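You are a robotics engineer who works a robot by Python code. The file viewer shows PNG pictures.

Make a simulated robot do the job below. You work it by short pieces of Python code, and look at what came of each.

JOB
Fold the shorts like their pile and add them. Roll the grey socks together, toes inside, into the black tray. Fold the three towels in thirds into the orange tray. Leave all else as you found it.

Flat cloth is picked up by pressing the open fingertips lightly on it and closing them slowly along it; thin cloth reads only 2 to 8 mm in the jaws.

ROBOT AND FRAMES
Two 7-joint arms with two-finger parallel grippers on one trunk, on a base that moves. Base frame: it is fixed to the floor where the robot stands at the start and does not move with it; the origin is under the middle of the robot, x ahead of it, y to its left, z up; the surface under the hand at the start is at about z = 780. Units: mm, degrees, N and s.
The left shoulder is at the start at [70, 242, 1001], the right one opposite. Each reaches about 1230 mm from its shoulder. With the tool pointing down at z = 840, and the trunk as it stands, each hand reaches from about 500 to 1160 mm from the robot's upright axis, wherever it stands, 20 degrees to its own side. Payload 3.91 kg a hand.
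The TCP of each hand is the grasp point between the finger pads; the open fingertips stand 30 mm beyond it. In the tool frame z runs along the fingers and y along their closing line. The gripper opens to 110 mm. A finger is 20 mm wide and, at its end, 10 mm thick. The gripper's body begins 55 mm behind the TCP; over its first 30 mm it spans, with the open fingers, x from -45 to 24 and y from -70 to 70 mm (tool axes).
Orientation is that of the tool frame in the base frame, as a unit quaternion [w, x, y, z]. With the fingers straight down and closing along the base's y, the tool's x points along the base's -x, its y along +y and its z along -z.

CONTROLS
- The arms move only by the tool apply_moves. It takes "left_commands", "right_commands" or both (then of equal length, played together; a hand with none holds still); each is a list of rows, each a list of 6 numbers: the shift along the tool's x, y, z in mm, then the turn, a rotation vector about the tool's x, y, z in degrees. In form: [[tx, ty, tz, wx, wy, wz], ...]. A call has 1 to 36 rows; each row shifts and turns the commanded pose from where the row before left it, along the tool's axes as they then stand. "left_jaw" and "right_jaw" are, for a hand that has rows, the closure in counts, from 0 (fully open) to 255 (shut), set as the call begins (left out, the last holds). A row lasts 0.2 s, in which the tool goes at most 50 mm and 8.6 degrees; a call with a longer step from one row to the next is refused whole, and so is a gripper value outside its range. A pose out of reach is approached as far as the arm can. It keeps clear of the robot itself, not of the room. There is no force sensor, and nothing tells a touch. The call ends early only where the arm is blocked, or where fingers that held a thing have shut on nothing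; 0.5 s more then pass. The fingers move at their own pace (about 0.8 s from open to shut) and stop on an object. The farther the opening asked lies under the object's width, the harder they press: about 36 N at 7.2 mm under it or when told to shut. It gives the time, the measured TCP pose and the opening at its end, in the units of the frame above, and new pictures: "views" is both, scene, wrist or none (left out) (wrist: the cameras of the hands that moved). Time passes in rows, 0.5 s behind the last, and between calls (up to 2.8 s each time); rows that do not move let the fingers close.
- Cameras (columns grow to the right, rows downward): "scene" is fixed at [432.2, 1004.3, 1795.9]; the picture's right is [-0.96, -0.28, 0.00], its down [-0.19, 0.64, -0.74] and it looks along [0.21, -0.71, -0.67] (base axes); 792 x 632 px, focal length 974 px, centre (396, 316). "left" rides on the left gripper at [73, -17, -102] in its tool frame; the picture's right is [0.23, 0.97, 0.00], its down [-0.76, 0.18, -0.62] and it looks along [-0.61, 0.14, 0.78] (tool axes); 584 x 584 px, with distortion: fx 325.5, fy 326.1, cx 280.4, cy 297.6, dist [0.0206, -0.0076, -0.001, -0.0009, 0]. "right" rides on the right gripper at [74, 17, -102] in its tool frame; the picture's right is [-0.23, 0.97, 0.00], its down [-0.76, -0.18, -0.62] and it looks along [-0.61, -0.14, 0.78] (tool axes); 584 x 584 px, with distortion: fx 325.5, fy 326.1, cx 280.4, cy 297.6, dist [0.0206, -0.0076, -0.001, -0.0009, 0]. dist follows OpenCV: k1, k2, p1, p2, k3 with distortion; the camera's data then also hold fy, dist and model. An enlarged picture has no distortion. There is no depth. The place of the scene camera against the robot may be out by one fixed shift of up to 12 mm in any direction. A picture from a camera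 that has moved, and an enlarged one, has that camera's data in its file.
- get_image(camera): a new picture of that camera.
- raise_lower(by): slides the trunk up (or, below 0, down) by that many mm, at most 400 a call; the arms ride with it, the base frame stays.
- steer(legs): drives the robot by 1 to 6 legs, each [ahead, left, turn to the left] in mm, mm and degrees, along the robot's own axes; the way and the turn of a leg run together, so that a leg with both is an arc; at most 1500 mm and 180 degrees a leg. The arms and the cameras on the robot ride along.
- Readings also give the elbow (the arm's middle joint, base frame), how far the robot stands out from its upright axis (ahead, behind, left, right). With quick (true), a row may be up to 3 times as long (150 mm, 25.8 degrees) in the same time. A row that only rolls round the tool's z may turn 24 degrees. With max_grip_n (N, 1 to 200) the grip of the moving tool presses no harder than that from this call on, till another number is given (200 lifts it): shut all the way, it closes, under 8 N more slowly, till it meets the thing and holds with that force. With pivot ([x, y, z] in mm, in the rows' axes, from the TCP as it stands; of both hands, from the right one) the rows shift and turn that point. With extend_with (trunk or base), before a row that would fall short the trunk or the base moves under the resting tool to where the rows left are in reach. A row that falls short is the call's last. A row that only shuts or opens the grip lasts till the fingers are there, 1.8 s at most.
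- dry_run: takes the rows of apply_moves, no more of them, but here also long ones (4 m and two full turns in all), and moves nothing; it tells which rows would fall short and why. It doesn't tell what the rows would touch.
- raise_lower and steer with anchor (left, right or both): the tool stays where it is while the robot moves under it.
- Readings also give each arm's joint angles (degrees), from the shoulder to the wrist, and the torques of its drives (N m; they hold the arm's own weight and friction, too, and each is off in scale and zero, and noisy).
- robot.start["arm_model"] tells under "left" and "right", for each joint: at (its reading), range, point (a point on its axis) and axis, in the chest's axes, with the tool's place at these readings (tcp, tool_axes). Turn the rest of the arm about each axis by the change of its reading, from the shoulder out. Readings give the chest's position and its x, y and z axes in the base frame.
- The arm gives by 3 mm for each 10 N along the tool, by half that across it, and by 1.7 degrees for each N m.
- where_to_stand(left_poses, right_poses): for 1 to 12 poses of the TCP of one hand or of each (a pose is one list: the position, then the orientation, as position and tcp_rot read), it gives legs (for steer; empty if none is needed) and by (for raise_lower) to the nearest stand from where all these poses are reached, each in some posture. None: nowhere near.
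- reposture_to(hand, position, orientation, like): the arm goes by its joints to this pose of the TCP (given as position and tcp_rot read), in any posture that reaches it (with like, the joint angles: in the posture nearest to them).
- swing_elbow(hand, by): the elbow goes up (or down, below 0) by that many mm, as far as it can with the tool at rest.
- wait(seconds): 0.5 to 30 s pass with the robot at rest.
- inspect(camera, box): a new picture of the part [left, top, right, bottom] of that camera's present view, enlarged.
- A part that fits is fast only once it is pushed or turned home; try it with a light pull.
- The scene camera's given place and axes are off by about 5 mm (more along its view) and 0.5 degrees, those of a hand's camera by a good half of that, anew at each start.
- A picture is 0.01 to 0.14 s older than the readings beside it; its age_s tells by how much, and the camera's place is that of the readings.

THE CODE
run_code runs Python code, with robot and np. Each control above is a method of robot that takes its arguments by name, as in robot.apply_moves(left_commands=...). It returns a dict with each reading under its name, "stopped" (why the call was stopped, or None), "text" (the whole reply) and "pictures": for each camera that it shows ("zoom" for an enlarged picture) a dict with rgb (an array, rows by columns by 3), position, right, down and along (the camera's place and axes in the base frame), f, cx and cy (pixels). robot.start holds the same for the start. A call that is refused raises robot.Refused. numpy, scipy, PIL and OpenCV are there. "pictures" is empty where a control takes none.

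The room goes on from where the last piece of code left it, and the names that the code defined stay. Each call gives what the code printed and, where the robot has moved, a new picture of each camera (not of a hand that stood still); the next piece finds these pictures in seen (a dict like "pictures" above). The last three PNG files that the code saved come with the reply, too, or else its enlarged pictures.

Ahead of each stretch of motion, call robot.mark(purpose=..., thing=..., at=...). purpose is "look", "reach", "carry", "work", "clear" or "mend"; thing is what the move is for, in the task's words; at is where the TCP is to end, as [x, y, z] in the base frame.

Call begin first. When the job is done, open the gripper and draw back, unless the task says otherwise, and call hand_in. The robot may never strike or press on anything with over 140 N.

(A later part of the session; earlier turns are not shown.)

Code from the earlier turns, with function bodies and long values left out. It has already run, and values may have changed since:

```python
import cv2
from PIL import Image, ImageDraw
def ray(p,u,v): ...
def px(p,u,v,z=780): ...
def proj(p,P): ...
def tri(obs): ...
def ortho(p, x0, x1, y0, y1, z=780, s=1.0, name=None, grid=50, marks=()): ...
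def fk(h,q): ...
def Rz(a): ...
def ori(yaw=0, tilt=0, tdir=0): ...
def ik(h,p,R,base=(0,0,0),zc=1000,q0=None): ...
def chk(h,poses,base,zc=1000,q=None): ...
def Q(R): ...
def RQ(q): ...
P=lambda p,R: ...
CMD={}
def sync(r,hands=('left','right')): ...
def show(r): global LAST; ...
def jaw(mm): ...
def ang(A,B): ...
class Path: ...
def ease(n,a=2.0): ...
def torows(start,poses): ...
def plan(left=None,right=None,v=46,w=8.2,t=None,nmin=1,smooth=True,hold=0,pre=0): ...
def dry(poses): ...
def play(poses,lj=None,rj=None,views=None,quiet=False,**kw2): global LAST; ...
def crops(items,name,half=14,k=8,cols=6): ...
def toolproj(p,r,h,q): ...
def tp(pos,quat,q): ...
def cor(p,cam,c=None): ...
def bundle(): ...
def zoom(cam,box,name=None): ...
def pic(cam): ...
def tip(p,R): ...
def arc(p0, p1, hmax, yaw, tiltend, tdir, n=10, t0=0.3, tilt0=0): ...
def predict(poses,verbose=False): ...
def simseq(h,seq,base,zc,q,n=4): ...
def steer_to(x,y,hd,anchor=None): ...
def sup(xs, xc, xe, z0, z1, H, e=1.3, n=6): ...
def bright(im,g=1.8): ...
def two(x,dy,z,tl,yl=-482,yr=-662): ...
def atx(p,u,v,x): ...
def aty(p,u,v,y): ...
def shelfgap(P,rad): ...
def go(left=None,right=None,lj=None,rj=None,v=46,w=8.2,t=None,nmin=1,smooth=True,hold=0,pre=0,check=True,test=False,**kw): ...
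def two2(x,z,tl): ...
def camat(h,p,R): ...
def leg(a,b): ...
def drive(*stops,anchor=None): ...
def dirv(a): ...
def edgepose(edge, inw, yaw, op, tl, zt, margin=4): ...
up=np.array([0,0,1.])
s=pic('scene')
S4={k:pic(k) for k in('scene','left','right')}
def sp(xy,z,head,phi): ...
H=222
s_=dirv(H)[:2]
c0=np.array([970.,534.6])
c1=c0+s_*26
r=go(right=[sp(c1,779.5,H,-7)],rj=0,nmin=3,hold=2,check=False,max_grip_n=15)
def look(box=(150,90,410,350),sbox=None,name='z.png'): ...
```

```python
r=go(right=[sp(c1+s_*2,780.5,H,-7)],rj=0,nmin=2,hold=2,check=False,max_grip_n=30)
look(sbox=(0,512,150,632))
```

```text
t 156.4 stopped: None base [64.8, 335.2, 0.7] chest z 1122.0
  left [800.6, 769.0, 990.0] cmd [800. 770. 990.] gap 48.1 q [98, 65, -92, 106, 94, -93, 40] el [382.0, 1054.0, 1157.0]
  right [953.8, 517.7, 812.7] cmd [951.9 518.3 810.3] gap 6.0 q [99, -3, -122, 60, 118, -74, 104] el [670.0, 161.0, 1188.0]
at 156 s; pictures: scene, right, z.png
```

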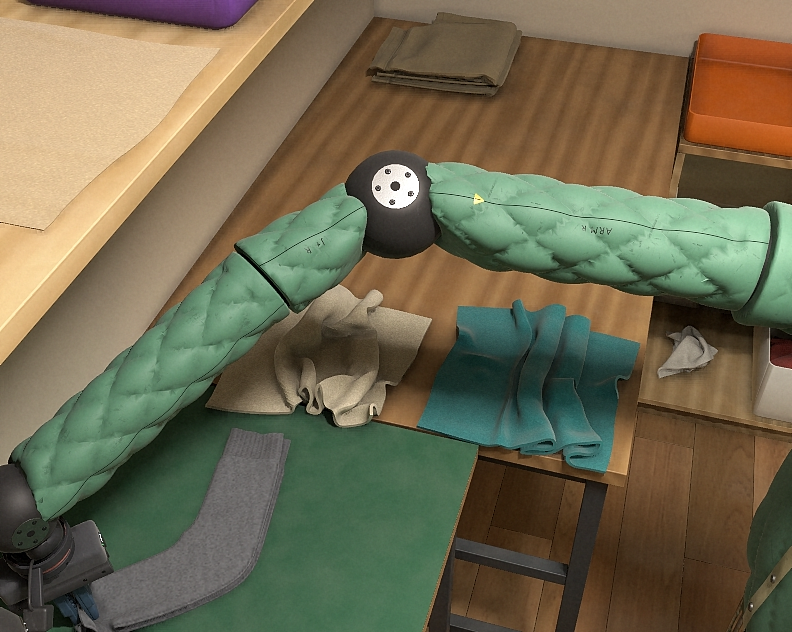

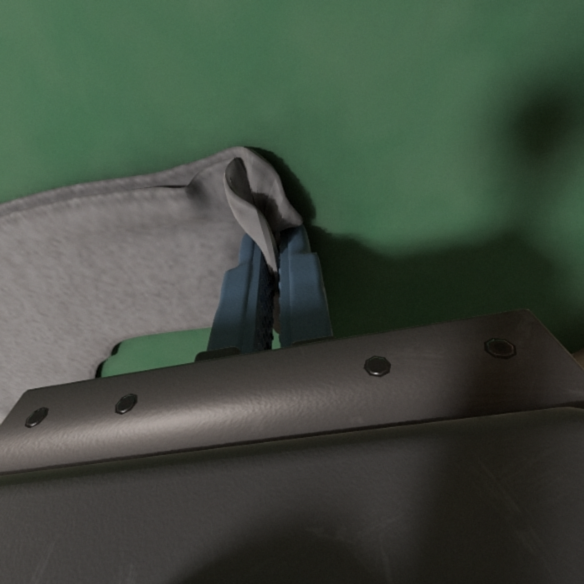

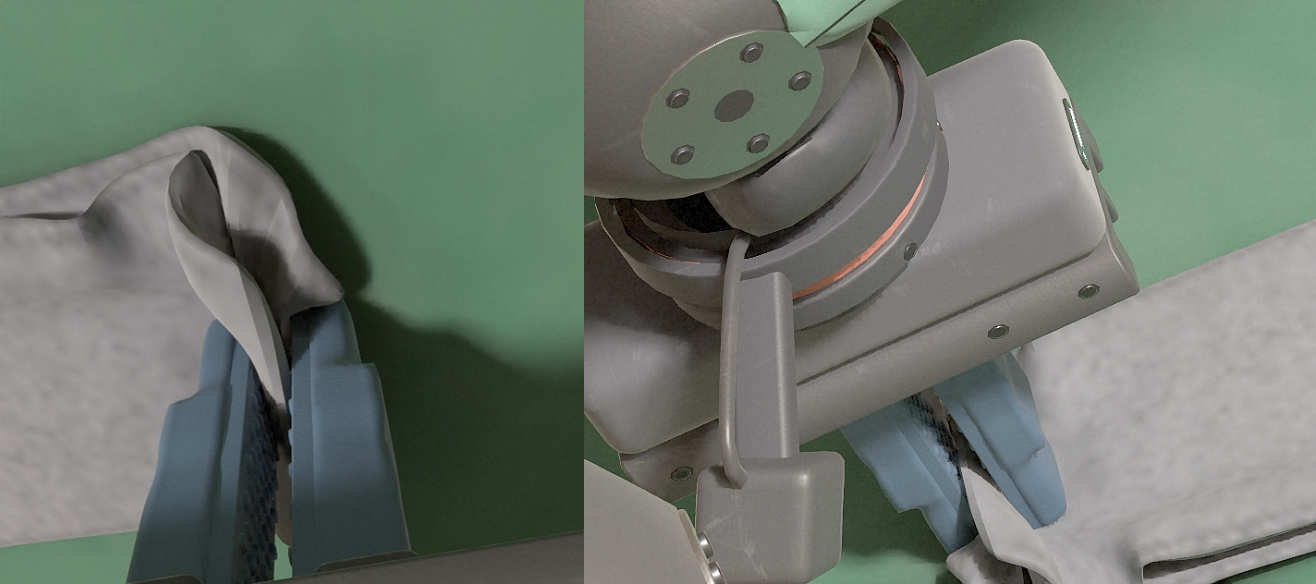

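```python
c2=c1+s_*2
W=[sp(c2+s_*3,796,H,12),sp(c2+s_*14,808,H,35),sp(c2+s_*28,801,H,54)]
r=go(right=W,v=30,w=7.5)
look(sbox=(0,512,150,632))
```

```text
pred right elbow y -69.0 158.0 x max 680.0 z min 1112.0 err 0.0 end q [91, 22, -112, 99, 31, -35, 165] end el [ 663.  -69. 1112.]
t 159.6 stopped: None base [64.7, 335.2, 0.6] chest z 1121.5
  left [800.6, 768.7, 990.0] cmd [800. 770. 990.] gap 48.1 q [98, 65, -92, 106, 94, -93, 40] el [381.0, 1054.0, 1156.0]
  right [911.2, 480.1, 818.9] cmd [910.3 480.9 818.6] gap 5.5 q [86, 24, -105, 99, 32, -37, 157] el [647.0, -86.0, 1077.0]
at 160 s; pictures: scene, right, z.png
```

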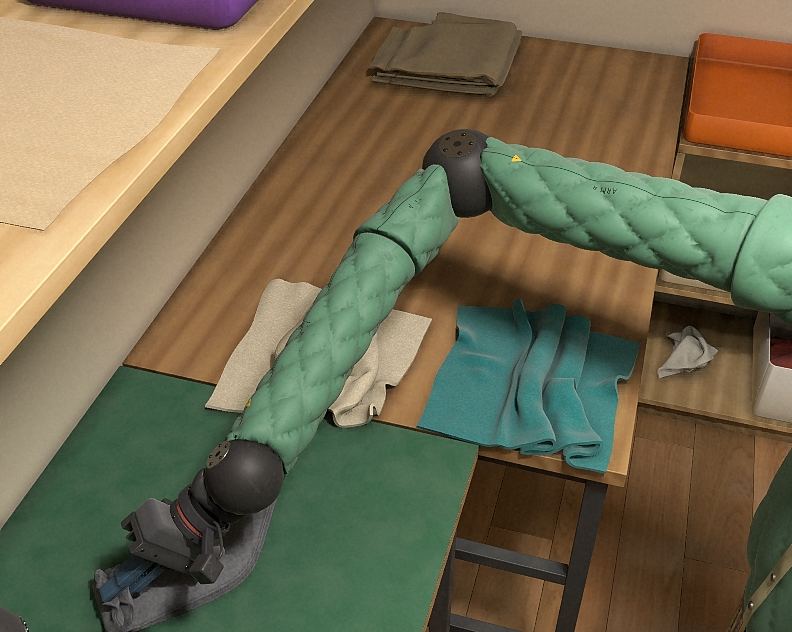

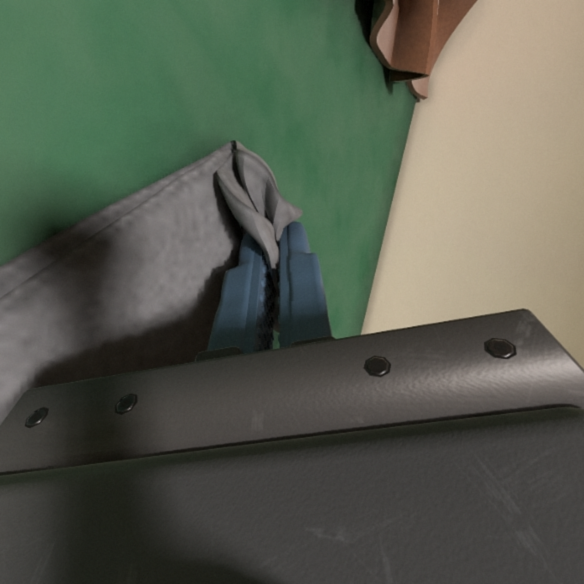

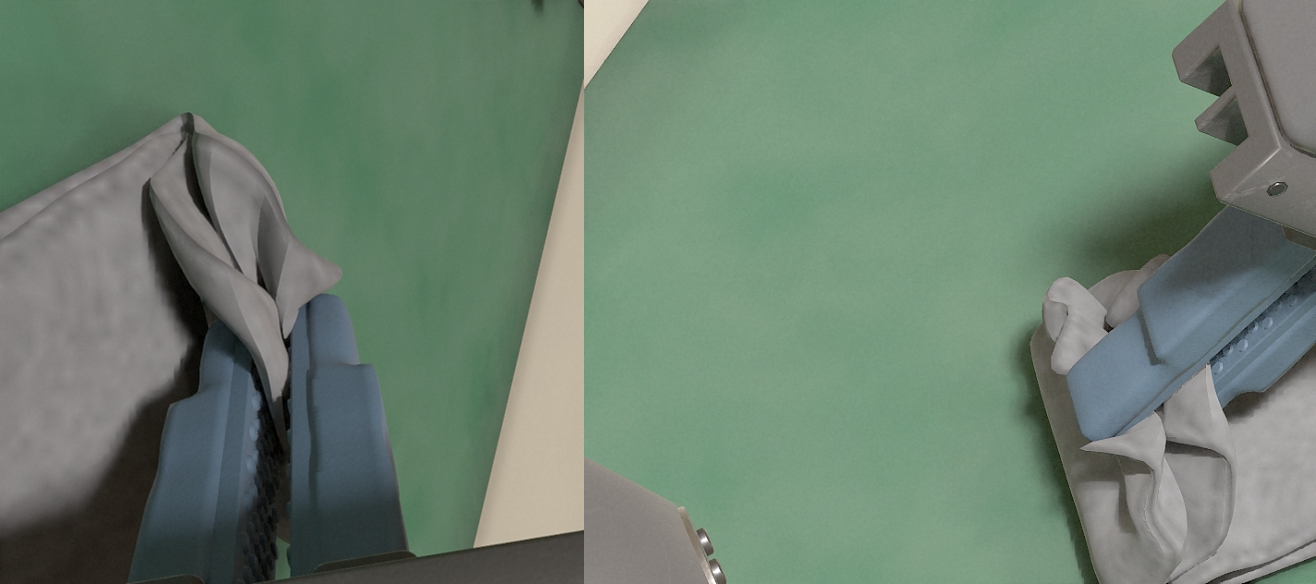

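```python
c3=c2+s_*28
r=go(right=[sp(c3+s_*8,802,H,53),sp(c3+s_*32,806,H,48)],rj=15,v=14,quiet=True,check=False)
r=go(right=[sp(c3+s_*36,830,H,32),sp(c3+s_*12,842,H,-6)],rj=70,v=30)
look(box=(120,60,440,380),sbox=(30,512,180,632))
```

```text
pred right elbow y -95.0 81.0 x max 686.0 z min 1095.0 err 0.0 end q [95, 6, -105, 71, 102, -84, 111] end el [ 686.   81. 1151.]
t 163.3 stopped: None base [64.7, 335.2, 0.7] chest z 1121.9
  left [800.5, 768.5, 990.1] cmd [800. 770. 990.] gap 48.1 q [98, 65, -92, 106, 94, -93, 40] el [382.0, 1054.0, 1157.0]
  right [922.1, 490.7, 872.5] cmd [921.8 491.2 871.8] gap 69.9 q [97, 6, -108, 71, 105, -81, 111] el [675.0, 80.0, 1181.0]
at 163 s; pictures: scene, right, z.png
```

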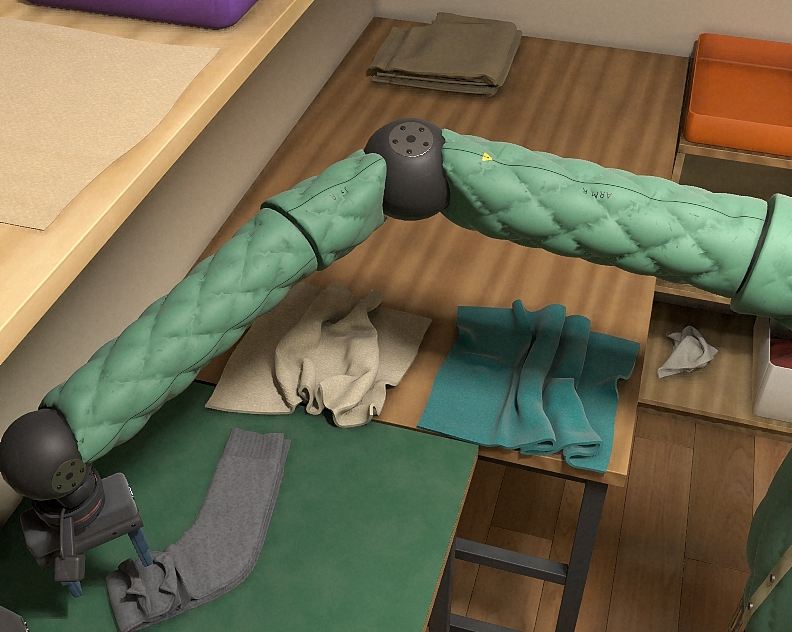

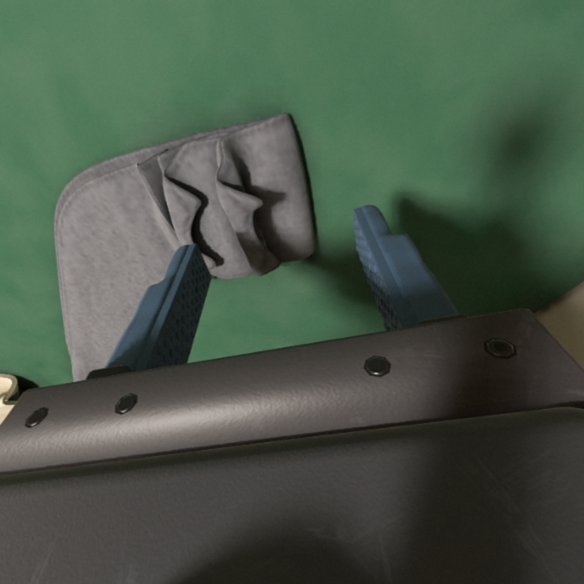

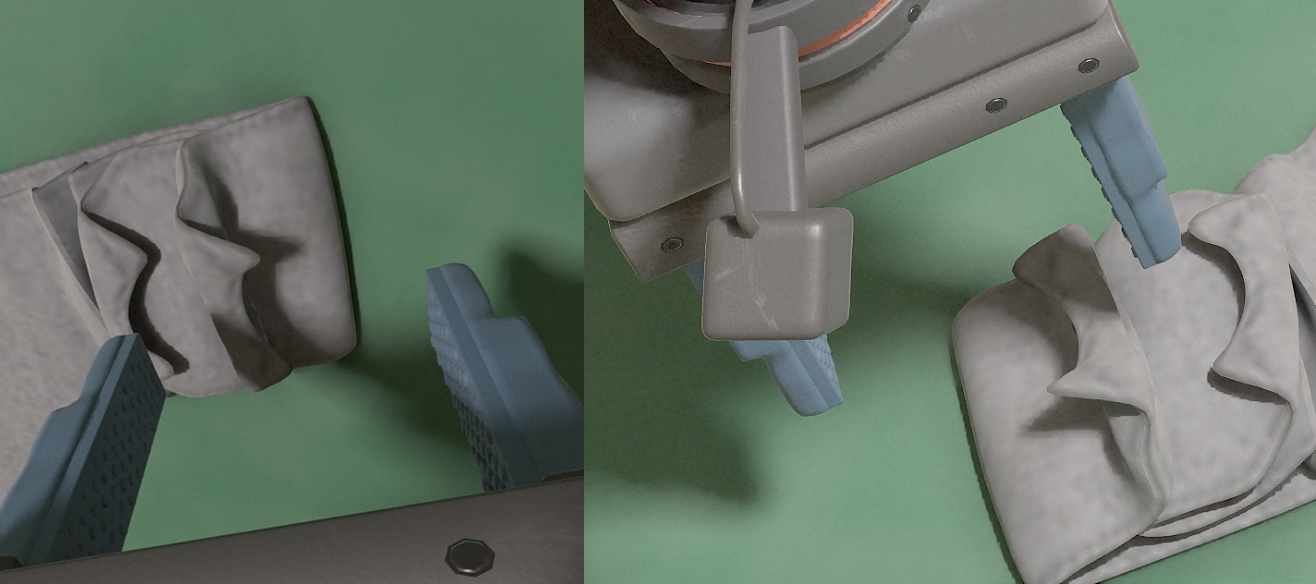

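```python
def sockmap(x0=760,x1=1000,y0=330,y1=570,z=788,s=3):
    A=ortho(pic('right'),x0,x1,y0,y1,z=z,s=s,grid=25); B=ortho(pic('scene'),x0,x1,y0,y1,z=z,s=s,grid=25)
    Image.fromarray(np.hstack([bright(A,1.2),bright(B,1.5)])).save('o1.png')
sockmap()
```

```text
at 163 s; pictures: o1.png
```

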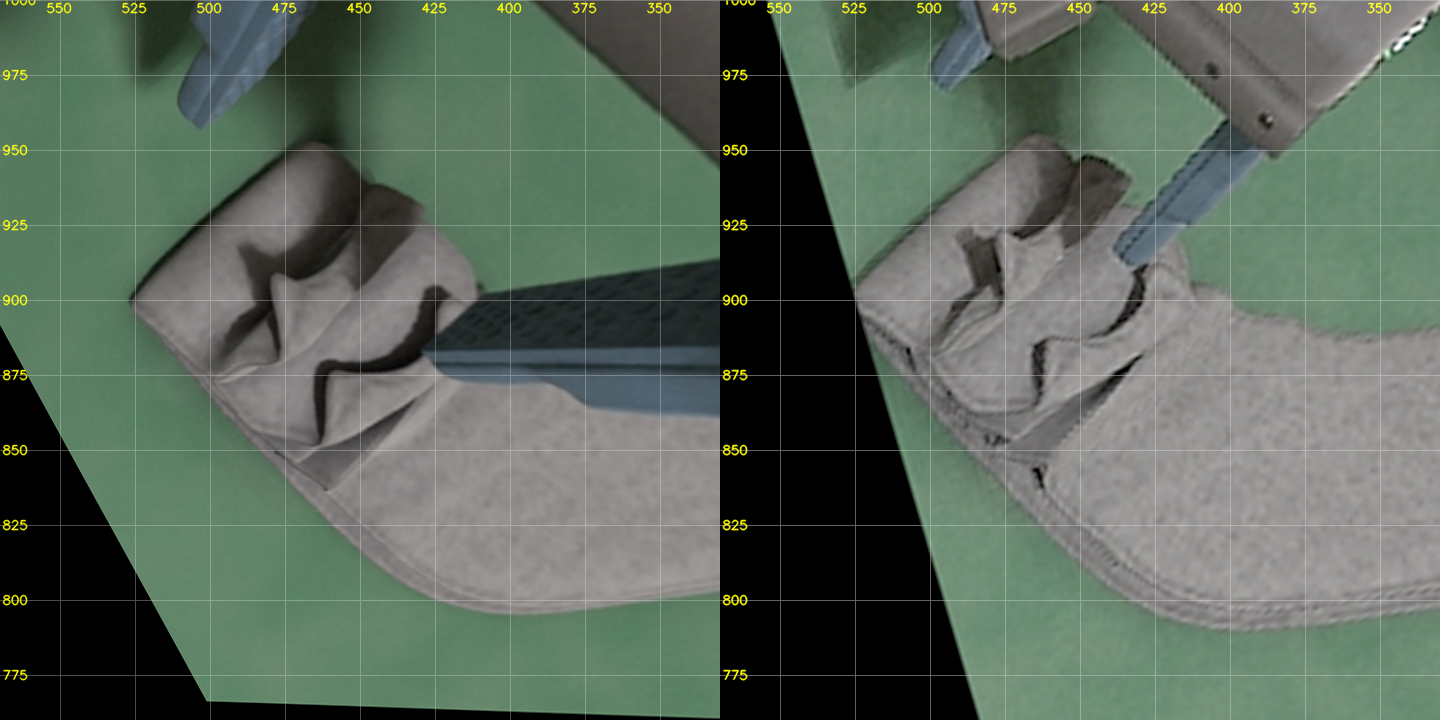

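```python
def gather(rear,H,op,thick,fin=12,grip=30,zt=778.7,zup=812):
    s=dirv(H)[:2]; tl=np.degrees(np.arcsin(thick/(op+10.)))
    c=np.array(rear,float)+s*(op/2-4); zc=zt+thick/2
    r=go(right=[sp(c,zup,H,-tl),sp(c,zc,H,-tl)],rj=op,v=24,t=[0,.5,1],quiet=True); print('press',round(r['right_position'][2]-CMD['right'][0][2],1))
    c=c+s*(op-fin)/2*.85; tl2=min(16,np.degrees(np.arcsin(thick/(fin+10.))))
    r=go(right=[sp(c,zc+.5,H,-tl2)],rj=0,nmin=2,hold=3,check=False,max_grip_n=grip)
    return c
robot.mark(purpose='work',thing='grey socks',at=[885,455,820])
H=222; s_=dirv(H)[:2]
c=gather((928,494),H,55,5)
look(sbox=(40,512,190,632))
```

```text
pred right elbow y 69.0 81.0 x max 687.0 z min 1141.0 err 0.0 end q [94, 7, -110, 73, 102, -77, 112] end el [ 687.   71. 1141.]
press 2.8
t 166.2 stopped: None base [64.7, 335.2, 0.6] chest z 1120.6
  left [800.6, 768.8, 989.9] cmd [800. 770. 990.] gap 48.1 q [98, 65, -92, 106, 94, -93, 40] el [382.0, 1054.0, 1156.0]
  right [903.4, 470.5, 813.2] cmd [902.  470.6 810.9] gap 10.8 q [94, 5, -110, 70, 106, -84, 110] el [678.0, 83.0, 1148.0]
at 167 s; pictures: scene, right, z.png
```

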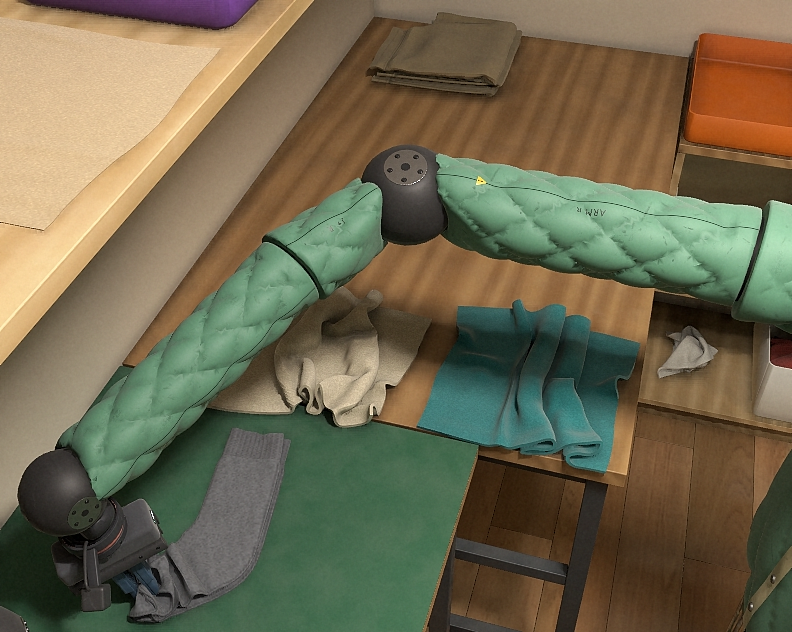

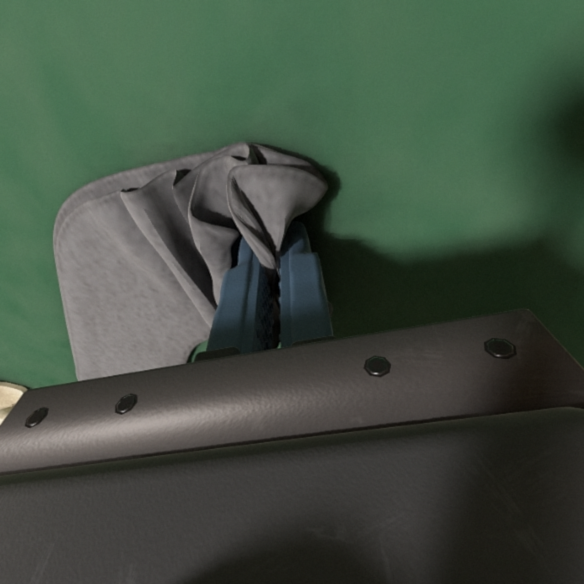

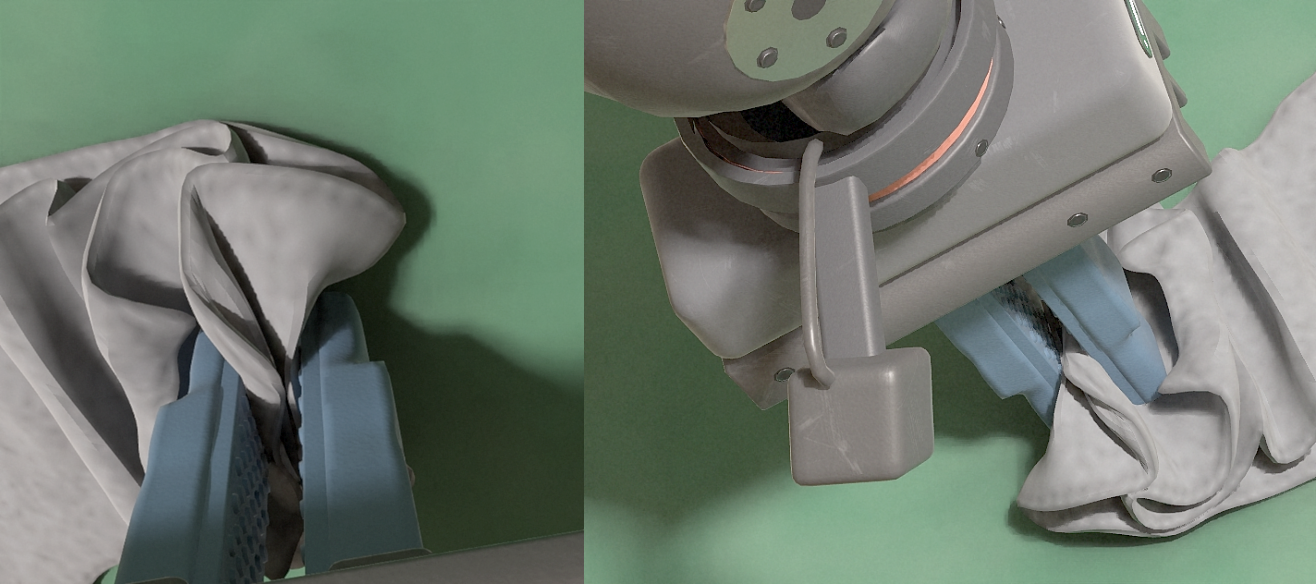

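```python
W=[sp(c+s_*4,798,H,8),sp(c+s_*16,814,H,32),sp(c+s_*32,812,H,54)]
r=go(right=W,v=30,w=7.8,quiet=True)
c3=c+s_*32
r=go(right=[sp(c3+s_*8,813,H,53),sp(c3+s_*32,817,H,48)],rj=20,v=14,quiet=True,check=False)
def so(xy,z,head,phi=0): return tip((xy[0],xy[1],z),ori(head-180,-phi,head))
r=go(right=[tip(np.r_[c3+s_*34,845],ori(-20,-26,H)),so(c3-s_*5,850,H)],rj=45,v=30)
look(box=(120,60,440,380),sbox=(60,490,230,626)); sockmap(z=792)
```

```text
pred right elbow y -151.0 80.0 x max 687.0 z min 1044.0 err 0.0 end q [82, 31, -100, 110, 31, -43, 154] end el [ 625. -151. 1044.]
 pred right elbow y -165.0 1.0 x max 676.0 z min 1061.0 err 0.0 end q [97, 14, -105, 86, 99, -77, 28] end el [6.760e+02 1.000e+00 1.173e+03]
t 175.9 stopped: None base [64.7, 335.2, 0.7] chest z 1120.8
  left [800.6, 768.5, 990.1] cmd [800. 770. 990.] gap 48.1 q [98, 65, -93, 106, 94, -93, 40] el [382.0, 1054.0, 1157.0]
  right [877.6, 447.5, 880.3] cmd [876.9 448.  880. ] gap 44.6 q [100, 14, -108, 86, 100, -75, 28] el [665.0, 1.0, 1200.1]
at 176 s; pictures: scene, right, z.png, o1.png
```

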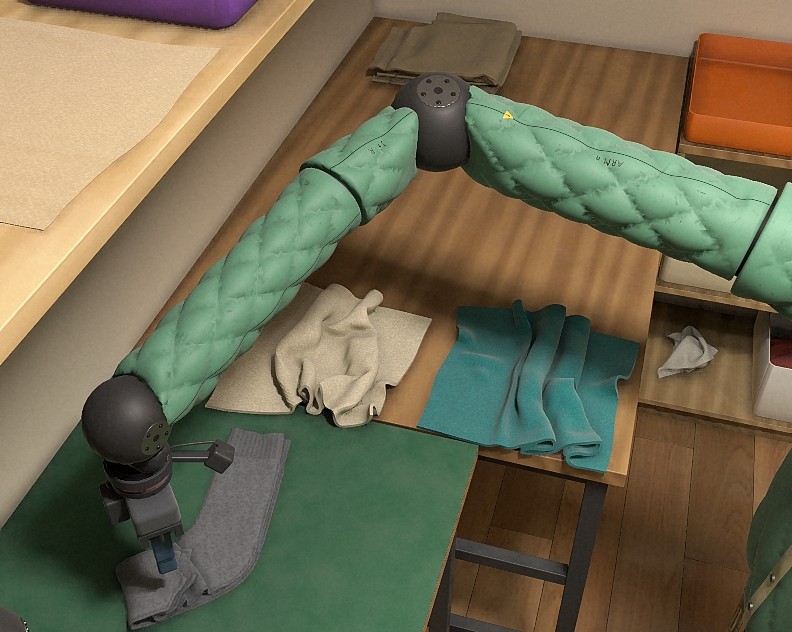

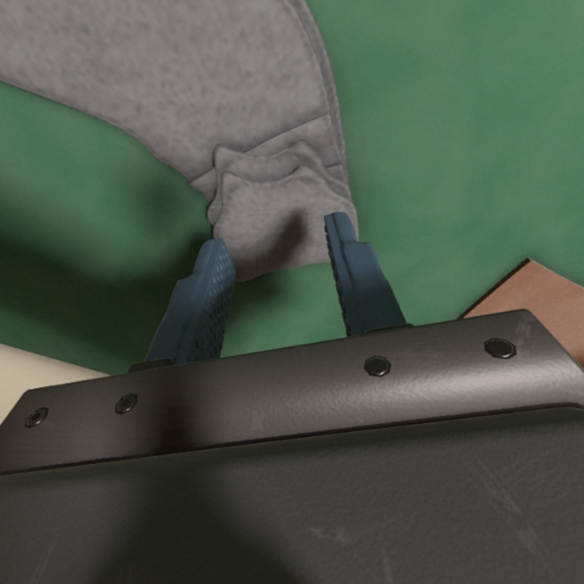

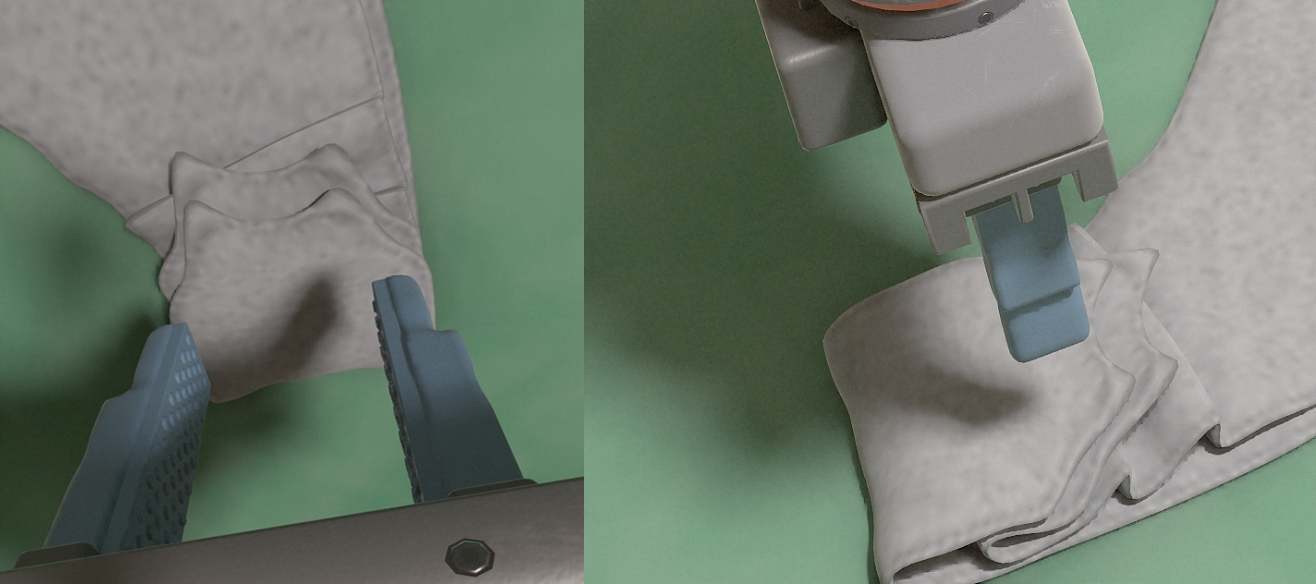

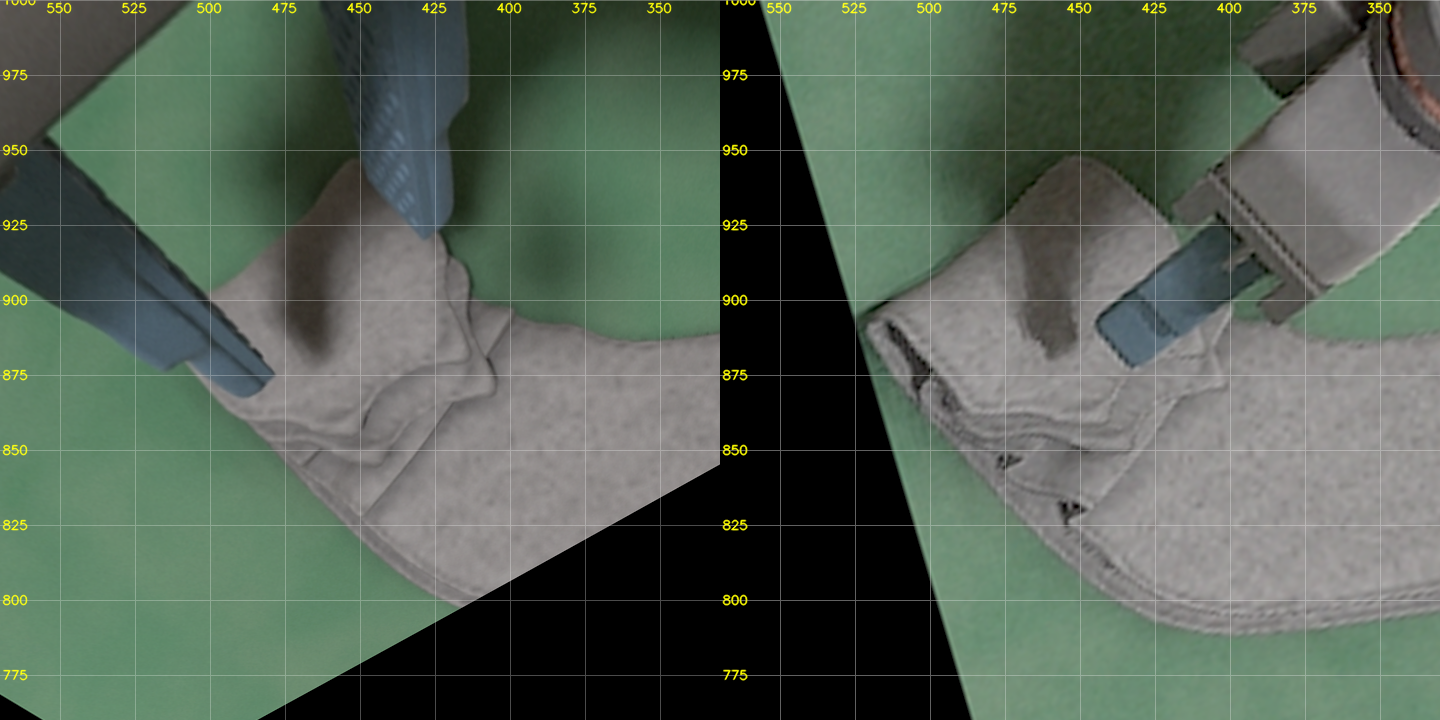

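```python
robot.mark(purpose='mend',thing='grey socks',at=[978,539,816])
R0=np.array([917.,484]); H=222; s_=dirv(H)[:2]
r=go(right=[so(R0+s_*104,825,H),so(R0+s_*108,786.5,H)],rj=22,v=30,quiet=True)
r=go(right=[so(R0+s_*40,787,H),so(R0-s_*40,786,H),so(R0-s_*88,785.5,H)],v=22,quiet=True)
r=go(right=[tip(np.r_[R0-s_*92,825],ori(20)),tip(np.r_[R0-s_*65,860],ori(-48))],rj=60,v=30)
sockmap(800,1060,360,620,z=785,s=2.7)
```

```text
pred right elbow y -34.0 -3.0 x max 673.0 z min 1166.0 err 0.0 end q [97, 18, -111, 93, 97, -71, 32] end el [ 670.  -32. 1166.]
 pred right elbow y -28.0 156.0 x max 687.0 z min 1115.0 err 0.0 end q [91, -2, -108, 55, 102, -76, 15] end el [ 684.  156. 1115.]
 pred right elbow y 130.0 158.0 x max 684.0 z min 1118.0 err 0.0 end q [99, 0, -111, 62, 109, -76, 107] end el [ 681.  130. 1188.]
t 183.3 stopped: None base [64.7, 335.2, 0.7] chest z 1121.7
  left [800.6, 768.9, 989.8] cmd [800. 770. 990.] gap 48.1 q [98, 65, -93, 106, 94, -93, 40] el [382.0, 1054.0, 1157.0]
  right [966.1, 527.1, 890.9] cmd [965.3 527.5 890. ] gap 60.3 q [100, 1, -111, 63, 108, -76, 107] el [672.0, 123.0, 1199.0]
at 183 s; pictures: scene, right, o1.png
```

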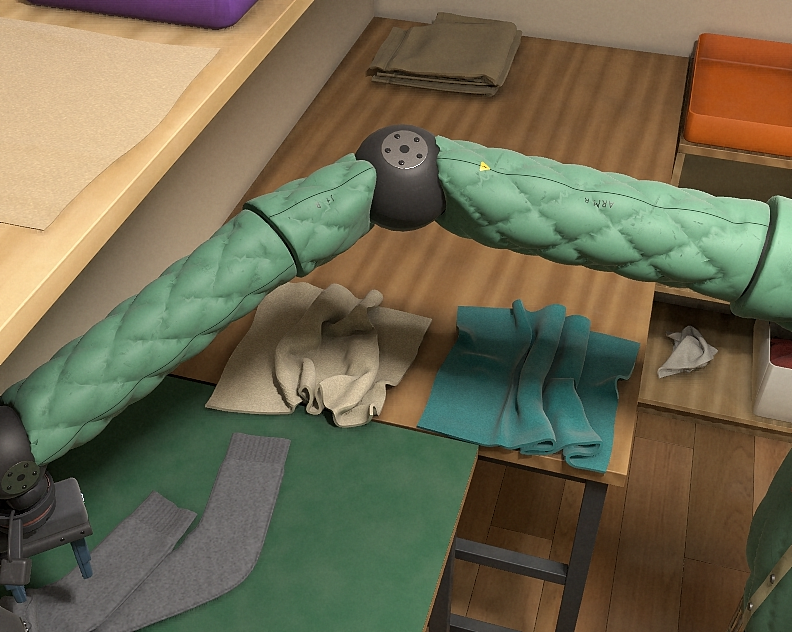

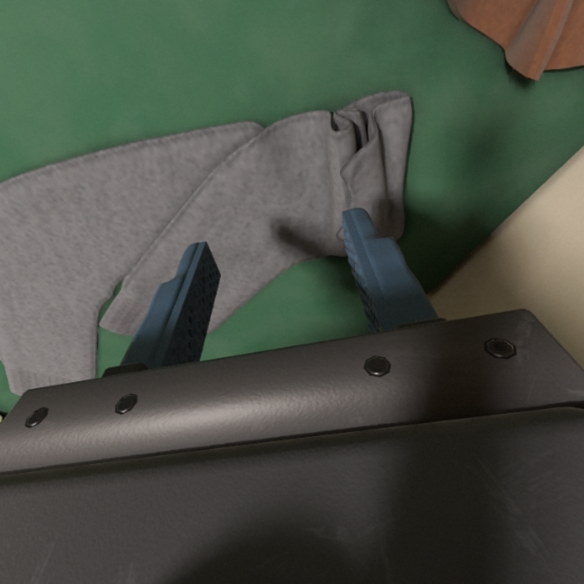

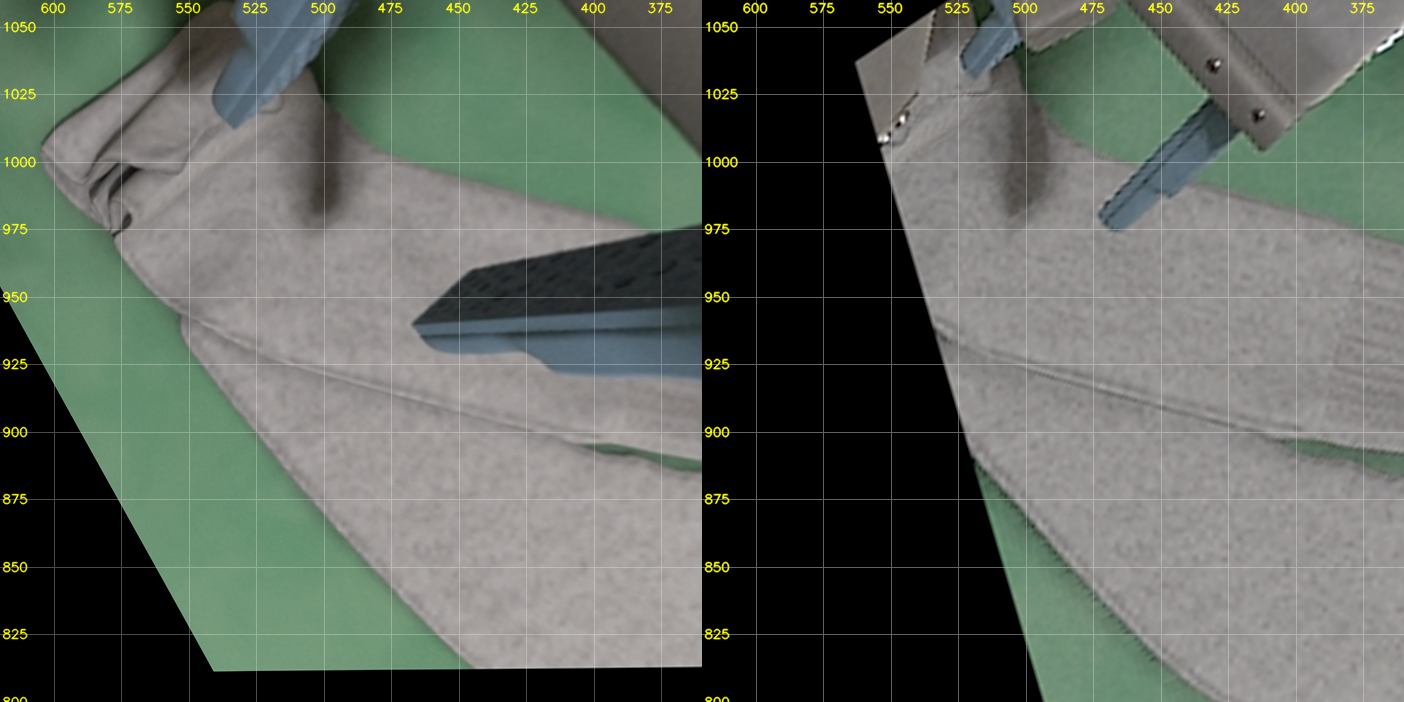

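```python
b=zoom('right',[290,70,450,260]); Image.fromarray(bright(b['rgb'],1.3)).save('z1.png')
c=zoom('left',[0,200,160,360]); Image.fromarray(bright(c['rgb'],1.3)).save('z2.png')
ortho(pic('scene'),760,1080,160,560,z=784,s=2.2,name='o1.png');
```

```text
at 183 s; pictures: z1.png, z2.png, o1.png
```

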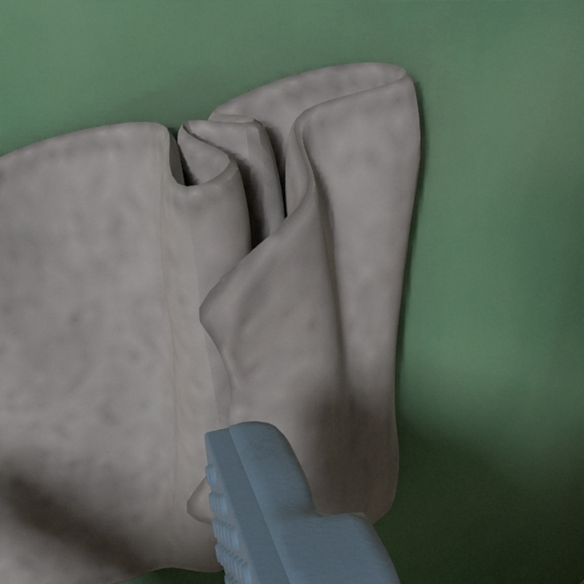

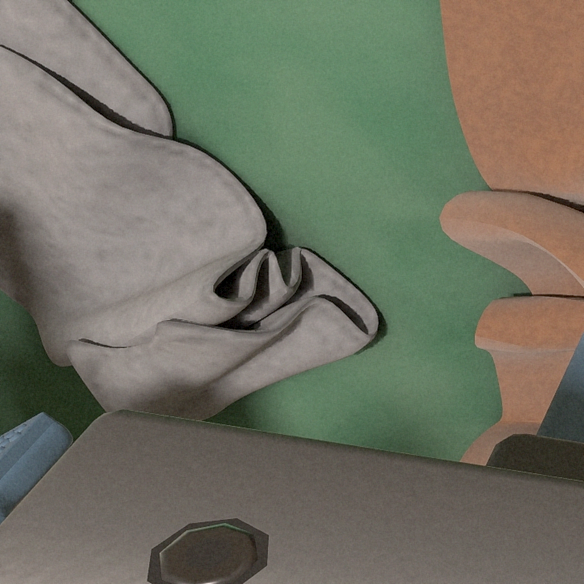

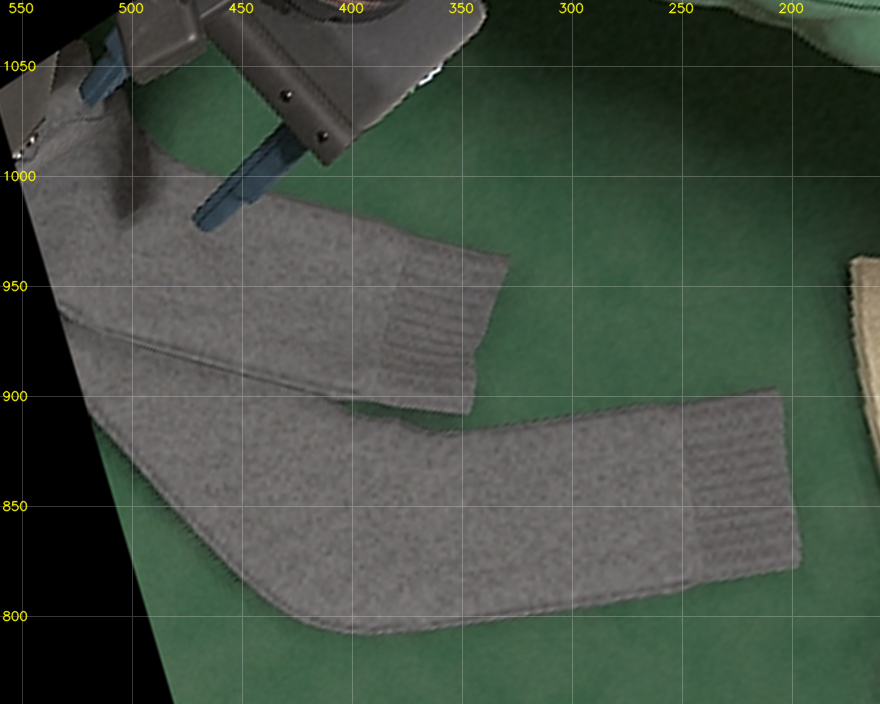

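```python
print('horn1',tri([(b,200,312),(c,157,322)]))
print('horn2',tri([(b,187,505),(c,73,342)]))
print('pleat top',tri([(b,185,184),(c,216,293)]))
print('toe shoulder',tri([(b,297,120),(c,318,298)]))
print('rear fold',tri([(b,412,75),(c,378,328)]))
```

```text
horn1 (array([985.1510594 , 560.02558314, 819.1602718 ]), [0.4, 0.4])
horn2 (array([1009.15574786,  525.68492594,  808.06129321]), [0.3, 0.3])
pleat top (array([973.07863515, 575.20183018, 815.55277556]), [0.5, 0.5])
toe shoulder (array([990.07027787, 590.10154378, 790.90993785]), [0.2, 0.2])
rear fold (array([1004.50986983,  604.58459581,  784.70981454]), [0.7, 0.7])
at 183 s; pictures: none, as the robot has not moved
```

```python
robot.mark(purpose='mend',thing='grey socks',at=[936,355,811])
cR=edgepose((932,338),78,-12,40,2.2,778.5); RR=ori(-12,2.2,78)
r=go(right=[tip(cR+up*65+[5,30,0],ori(-18,2,78)),tip(cR+up*16,RR),tip(cR,RR)],rj=40,t=[0,.55,.8,1],v=40,quiet=True); print('press',r['right_position'][2]-CMD['right'][0][2])
c2=cR+dirv(78)*10; c2[2]=779.5
r=go(right=[tip(c2,ori(-12,6,78))],rj=0,nmin=2,hold=2,check=False,max_grip_n=25)
look(box=(170,110,410,350))
```

```text
pred right elbow y -49.0 116.0 x max 682.0 z min 1157.0 err 0.0 end q [96, 19, -113, 82, 100, -69, 72] end el [ 667.  -48. 1157.]
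press 1.9624172804934688
t 186.8 stopped: None base [64.7, 335.2, 0.7] chest z 1121.9
  left [800.5, 769.1, 989.9] cmd [800. 770. 990.] gap 48.1 q [98, 65, -93, 106, 94, -93, 40] el [381.0, 1054.0, 1157.0]
  right [937.3, 360.7, 811.5] cmd [936.8 360.4 809.3] gap 8.3 q [96, 20, -111, 82, 100, -66, 72] el [657.0, -57.0, 1162.0]
at 187 s; pictures: scene, right, z.png
```

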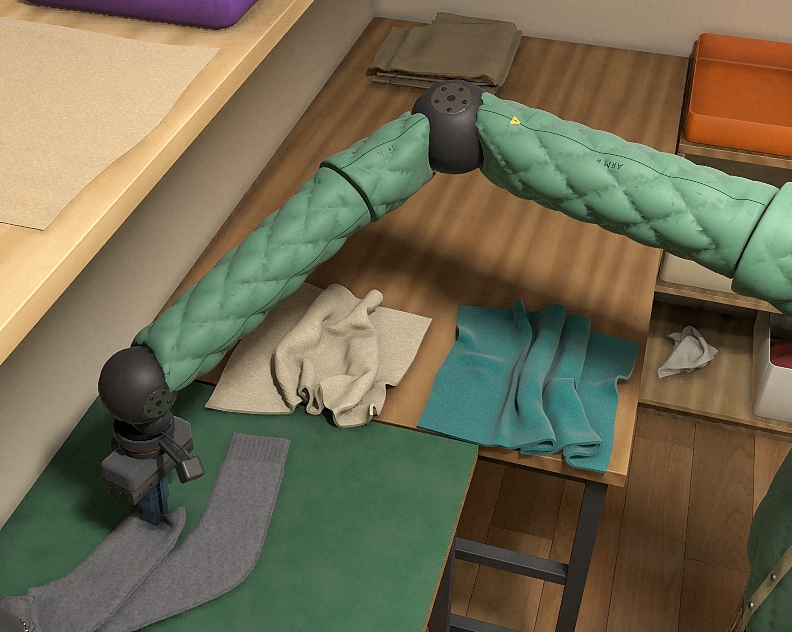

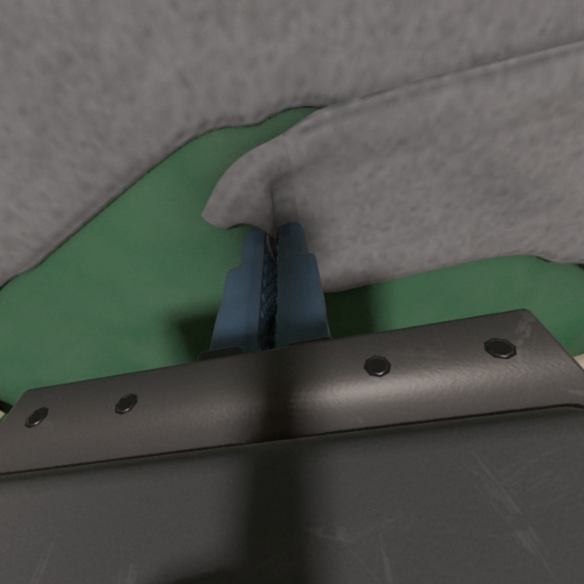

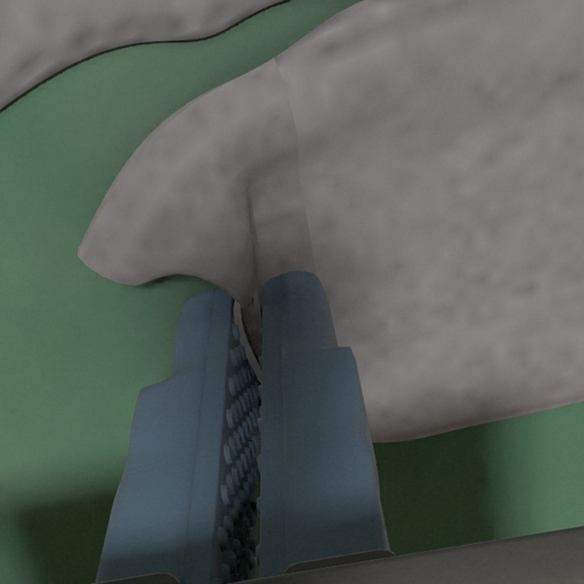

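```python
robot.mark(purpose='mend',thing='grey socks',at=[867,228,825])
r=go(right=[tip((925,350,815),ori(-10,14,80)),tip((880,275,835),ori(0,24,90)),tip((866,232,800),ori(8,24,98))],v=28)
ortho(pic('scene'),760,1080,160,600,z=785,s=2.2,name='o1.png'); c=zoom('left',[0,120,200,320]); Image.fromarray(bright(c['rgb'],1.3)).save('z2.png')
```

```text
pred right elbow y -238.0 -61.0 x max 664.0 z min 1112.0 err 0.0 end q [91, 42, -104, 97, 108, -60, 41] end el [ 574. -238. 1112.]
t 189.5 stopped: None base [64.7, 335.2, 0.6] chest z 1121.0
  left [800.6, 768.9, 989.9] cmd [800. 770. 990.] gap 48.1 q [98, 65, -93, 106, 94, -93, 40] el [380.0, 1054.0, 1156.0]
  right [867.6, 219.4, 828.1] cmd [867.7 219.9 827.4] gap 3.9 q [91, 42, -104, 97, 108, -60, 41] el [566.0, -241.0, 1123.1]
at 190 s; pictures: scene, right, o1.png, z2.png
```

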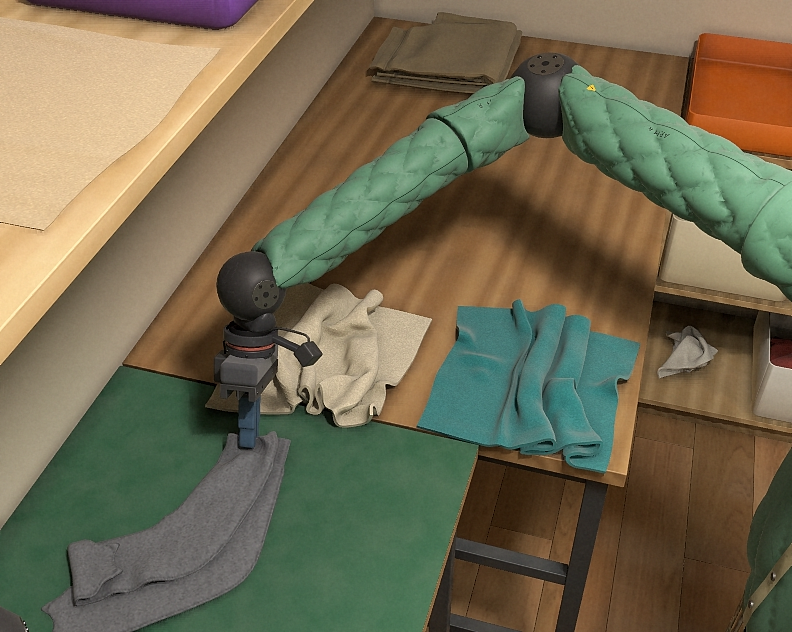

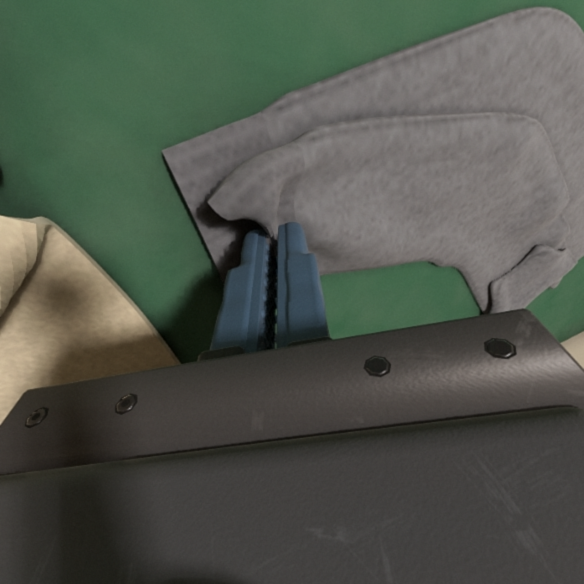

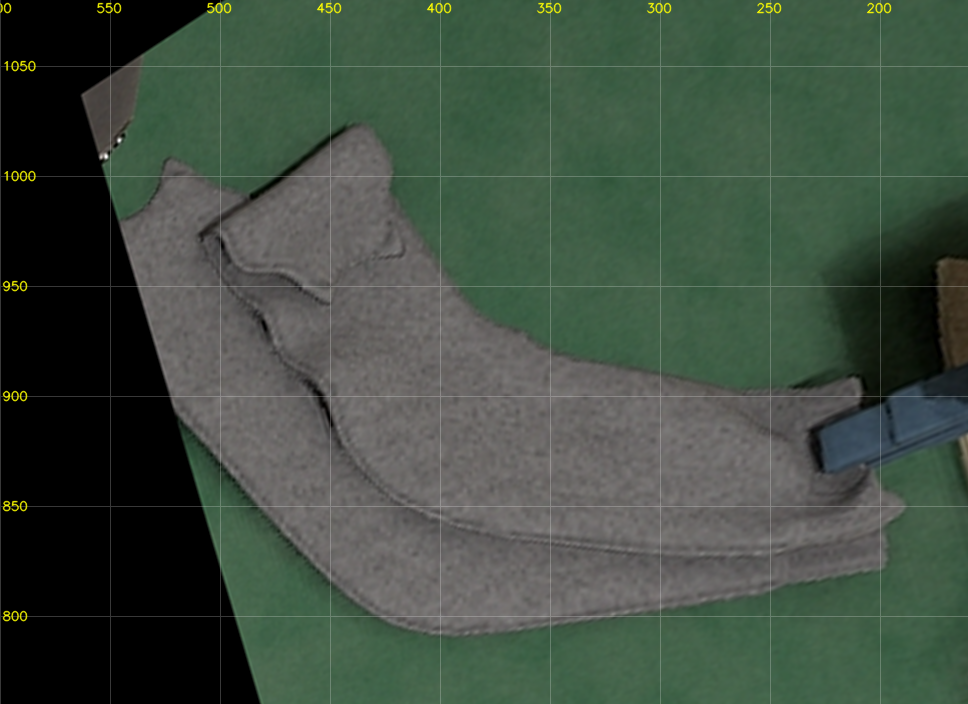

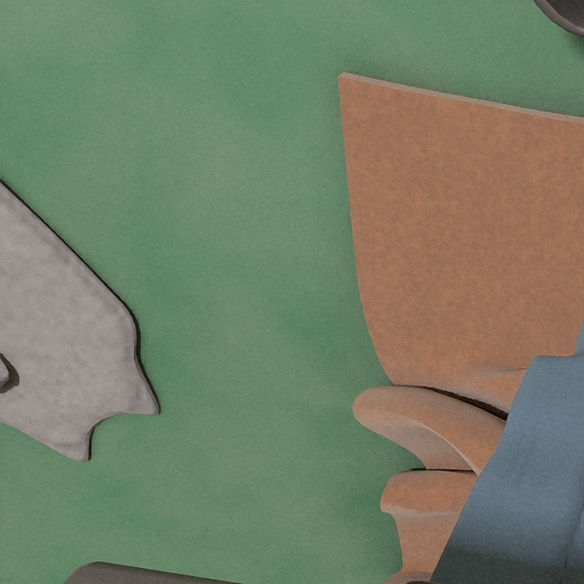

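```python
robot.mark(purpose='mend',thing='grey socks',at=[971,448,813])
c0=np.array([970.5,448,782.3]); RL=ori(-48,1,42)
r=go(left=[tip(c0+[-35,70,95],ori(-38)),tip(c0+up*24,RL),tip(c0,RL)],lj=43,t=[0,.6,.85,1],quiet=True); print('press',r['left_position'][2]-CMD['left'][0][2])
a0=zoom('left',[170,110,410,350])
c2=c0+dirv(42)*11
r=go(left=[tip(c2,ori(-48,2,42))],lj=0,nmin=2,hold=2,check=False,max_grip_n=25)
a1=zoom('left',[170,110,410,350]); Image.fromarray(np.hstack([a0['rgb'],a1['rgb']])).save('z.png')
```

```text
pred left elbow y 808.0 1052.0 x max 631.0 z min 1078.0 err 0.0 end q [86, 28, -97, 80, 88, -81, 4] end el [ 631.  808. 1078.]
press 1.3045691453083919
t 194.3 stopped: None base [64.8, 335.2, 0.7] chest z 1121.0
  left [978.5, 452.0, 813.4] cmd [977.9 454.7 812.3] gap 10.1 q [86, 28, -96, 79, 86, -82, 3] el [619.0, 804.9, 1085.0]
  right [867.8, 218.1, 828.1] cmd [867.7 219.9 827.4] gap 3.9 q [92, 42, -104, 98, 107, -60, 42] el [566.0, -241.0, 1124.0]
at 194 s; pictures: scene, left, z.png
```

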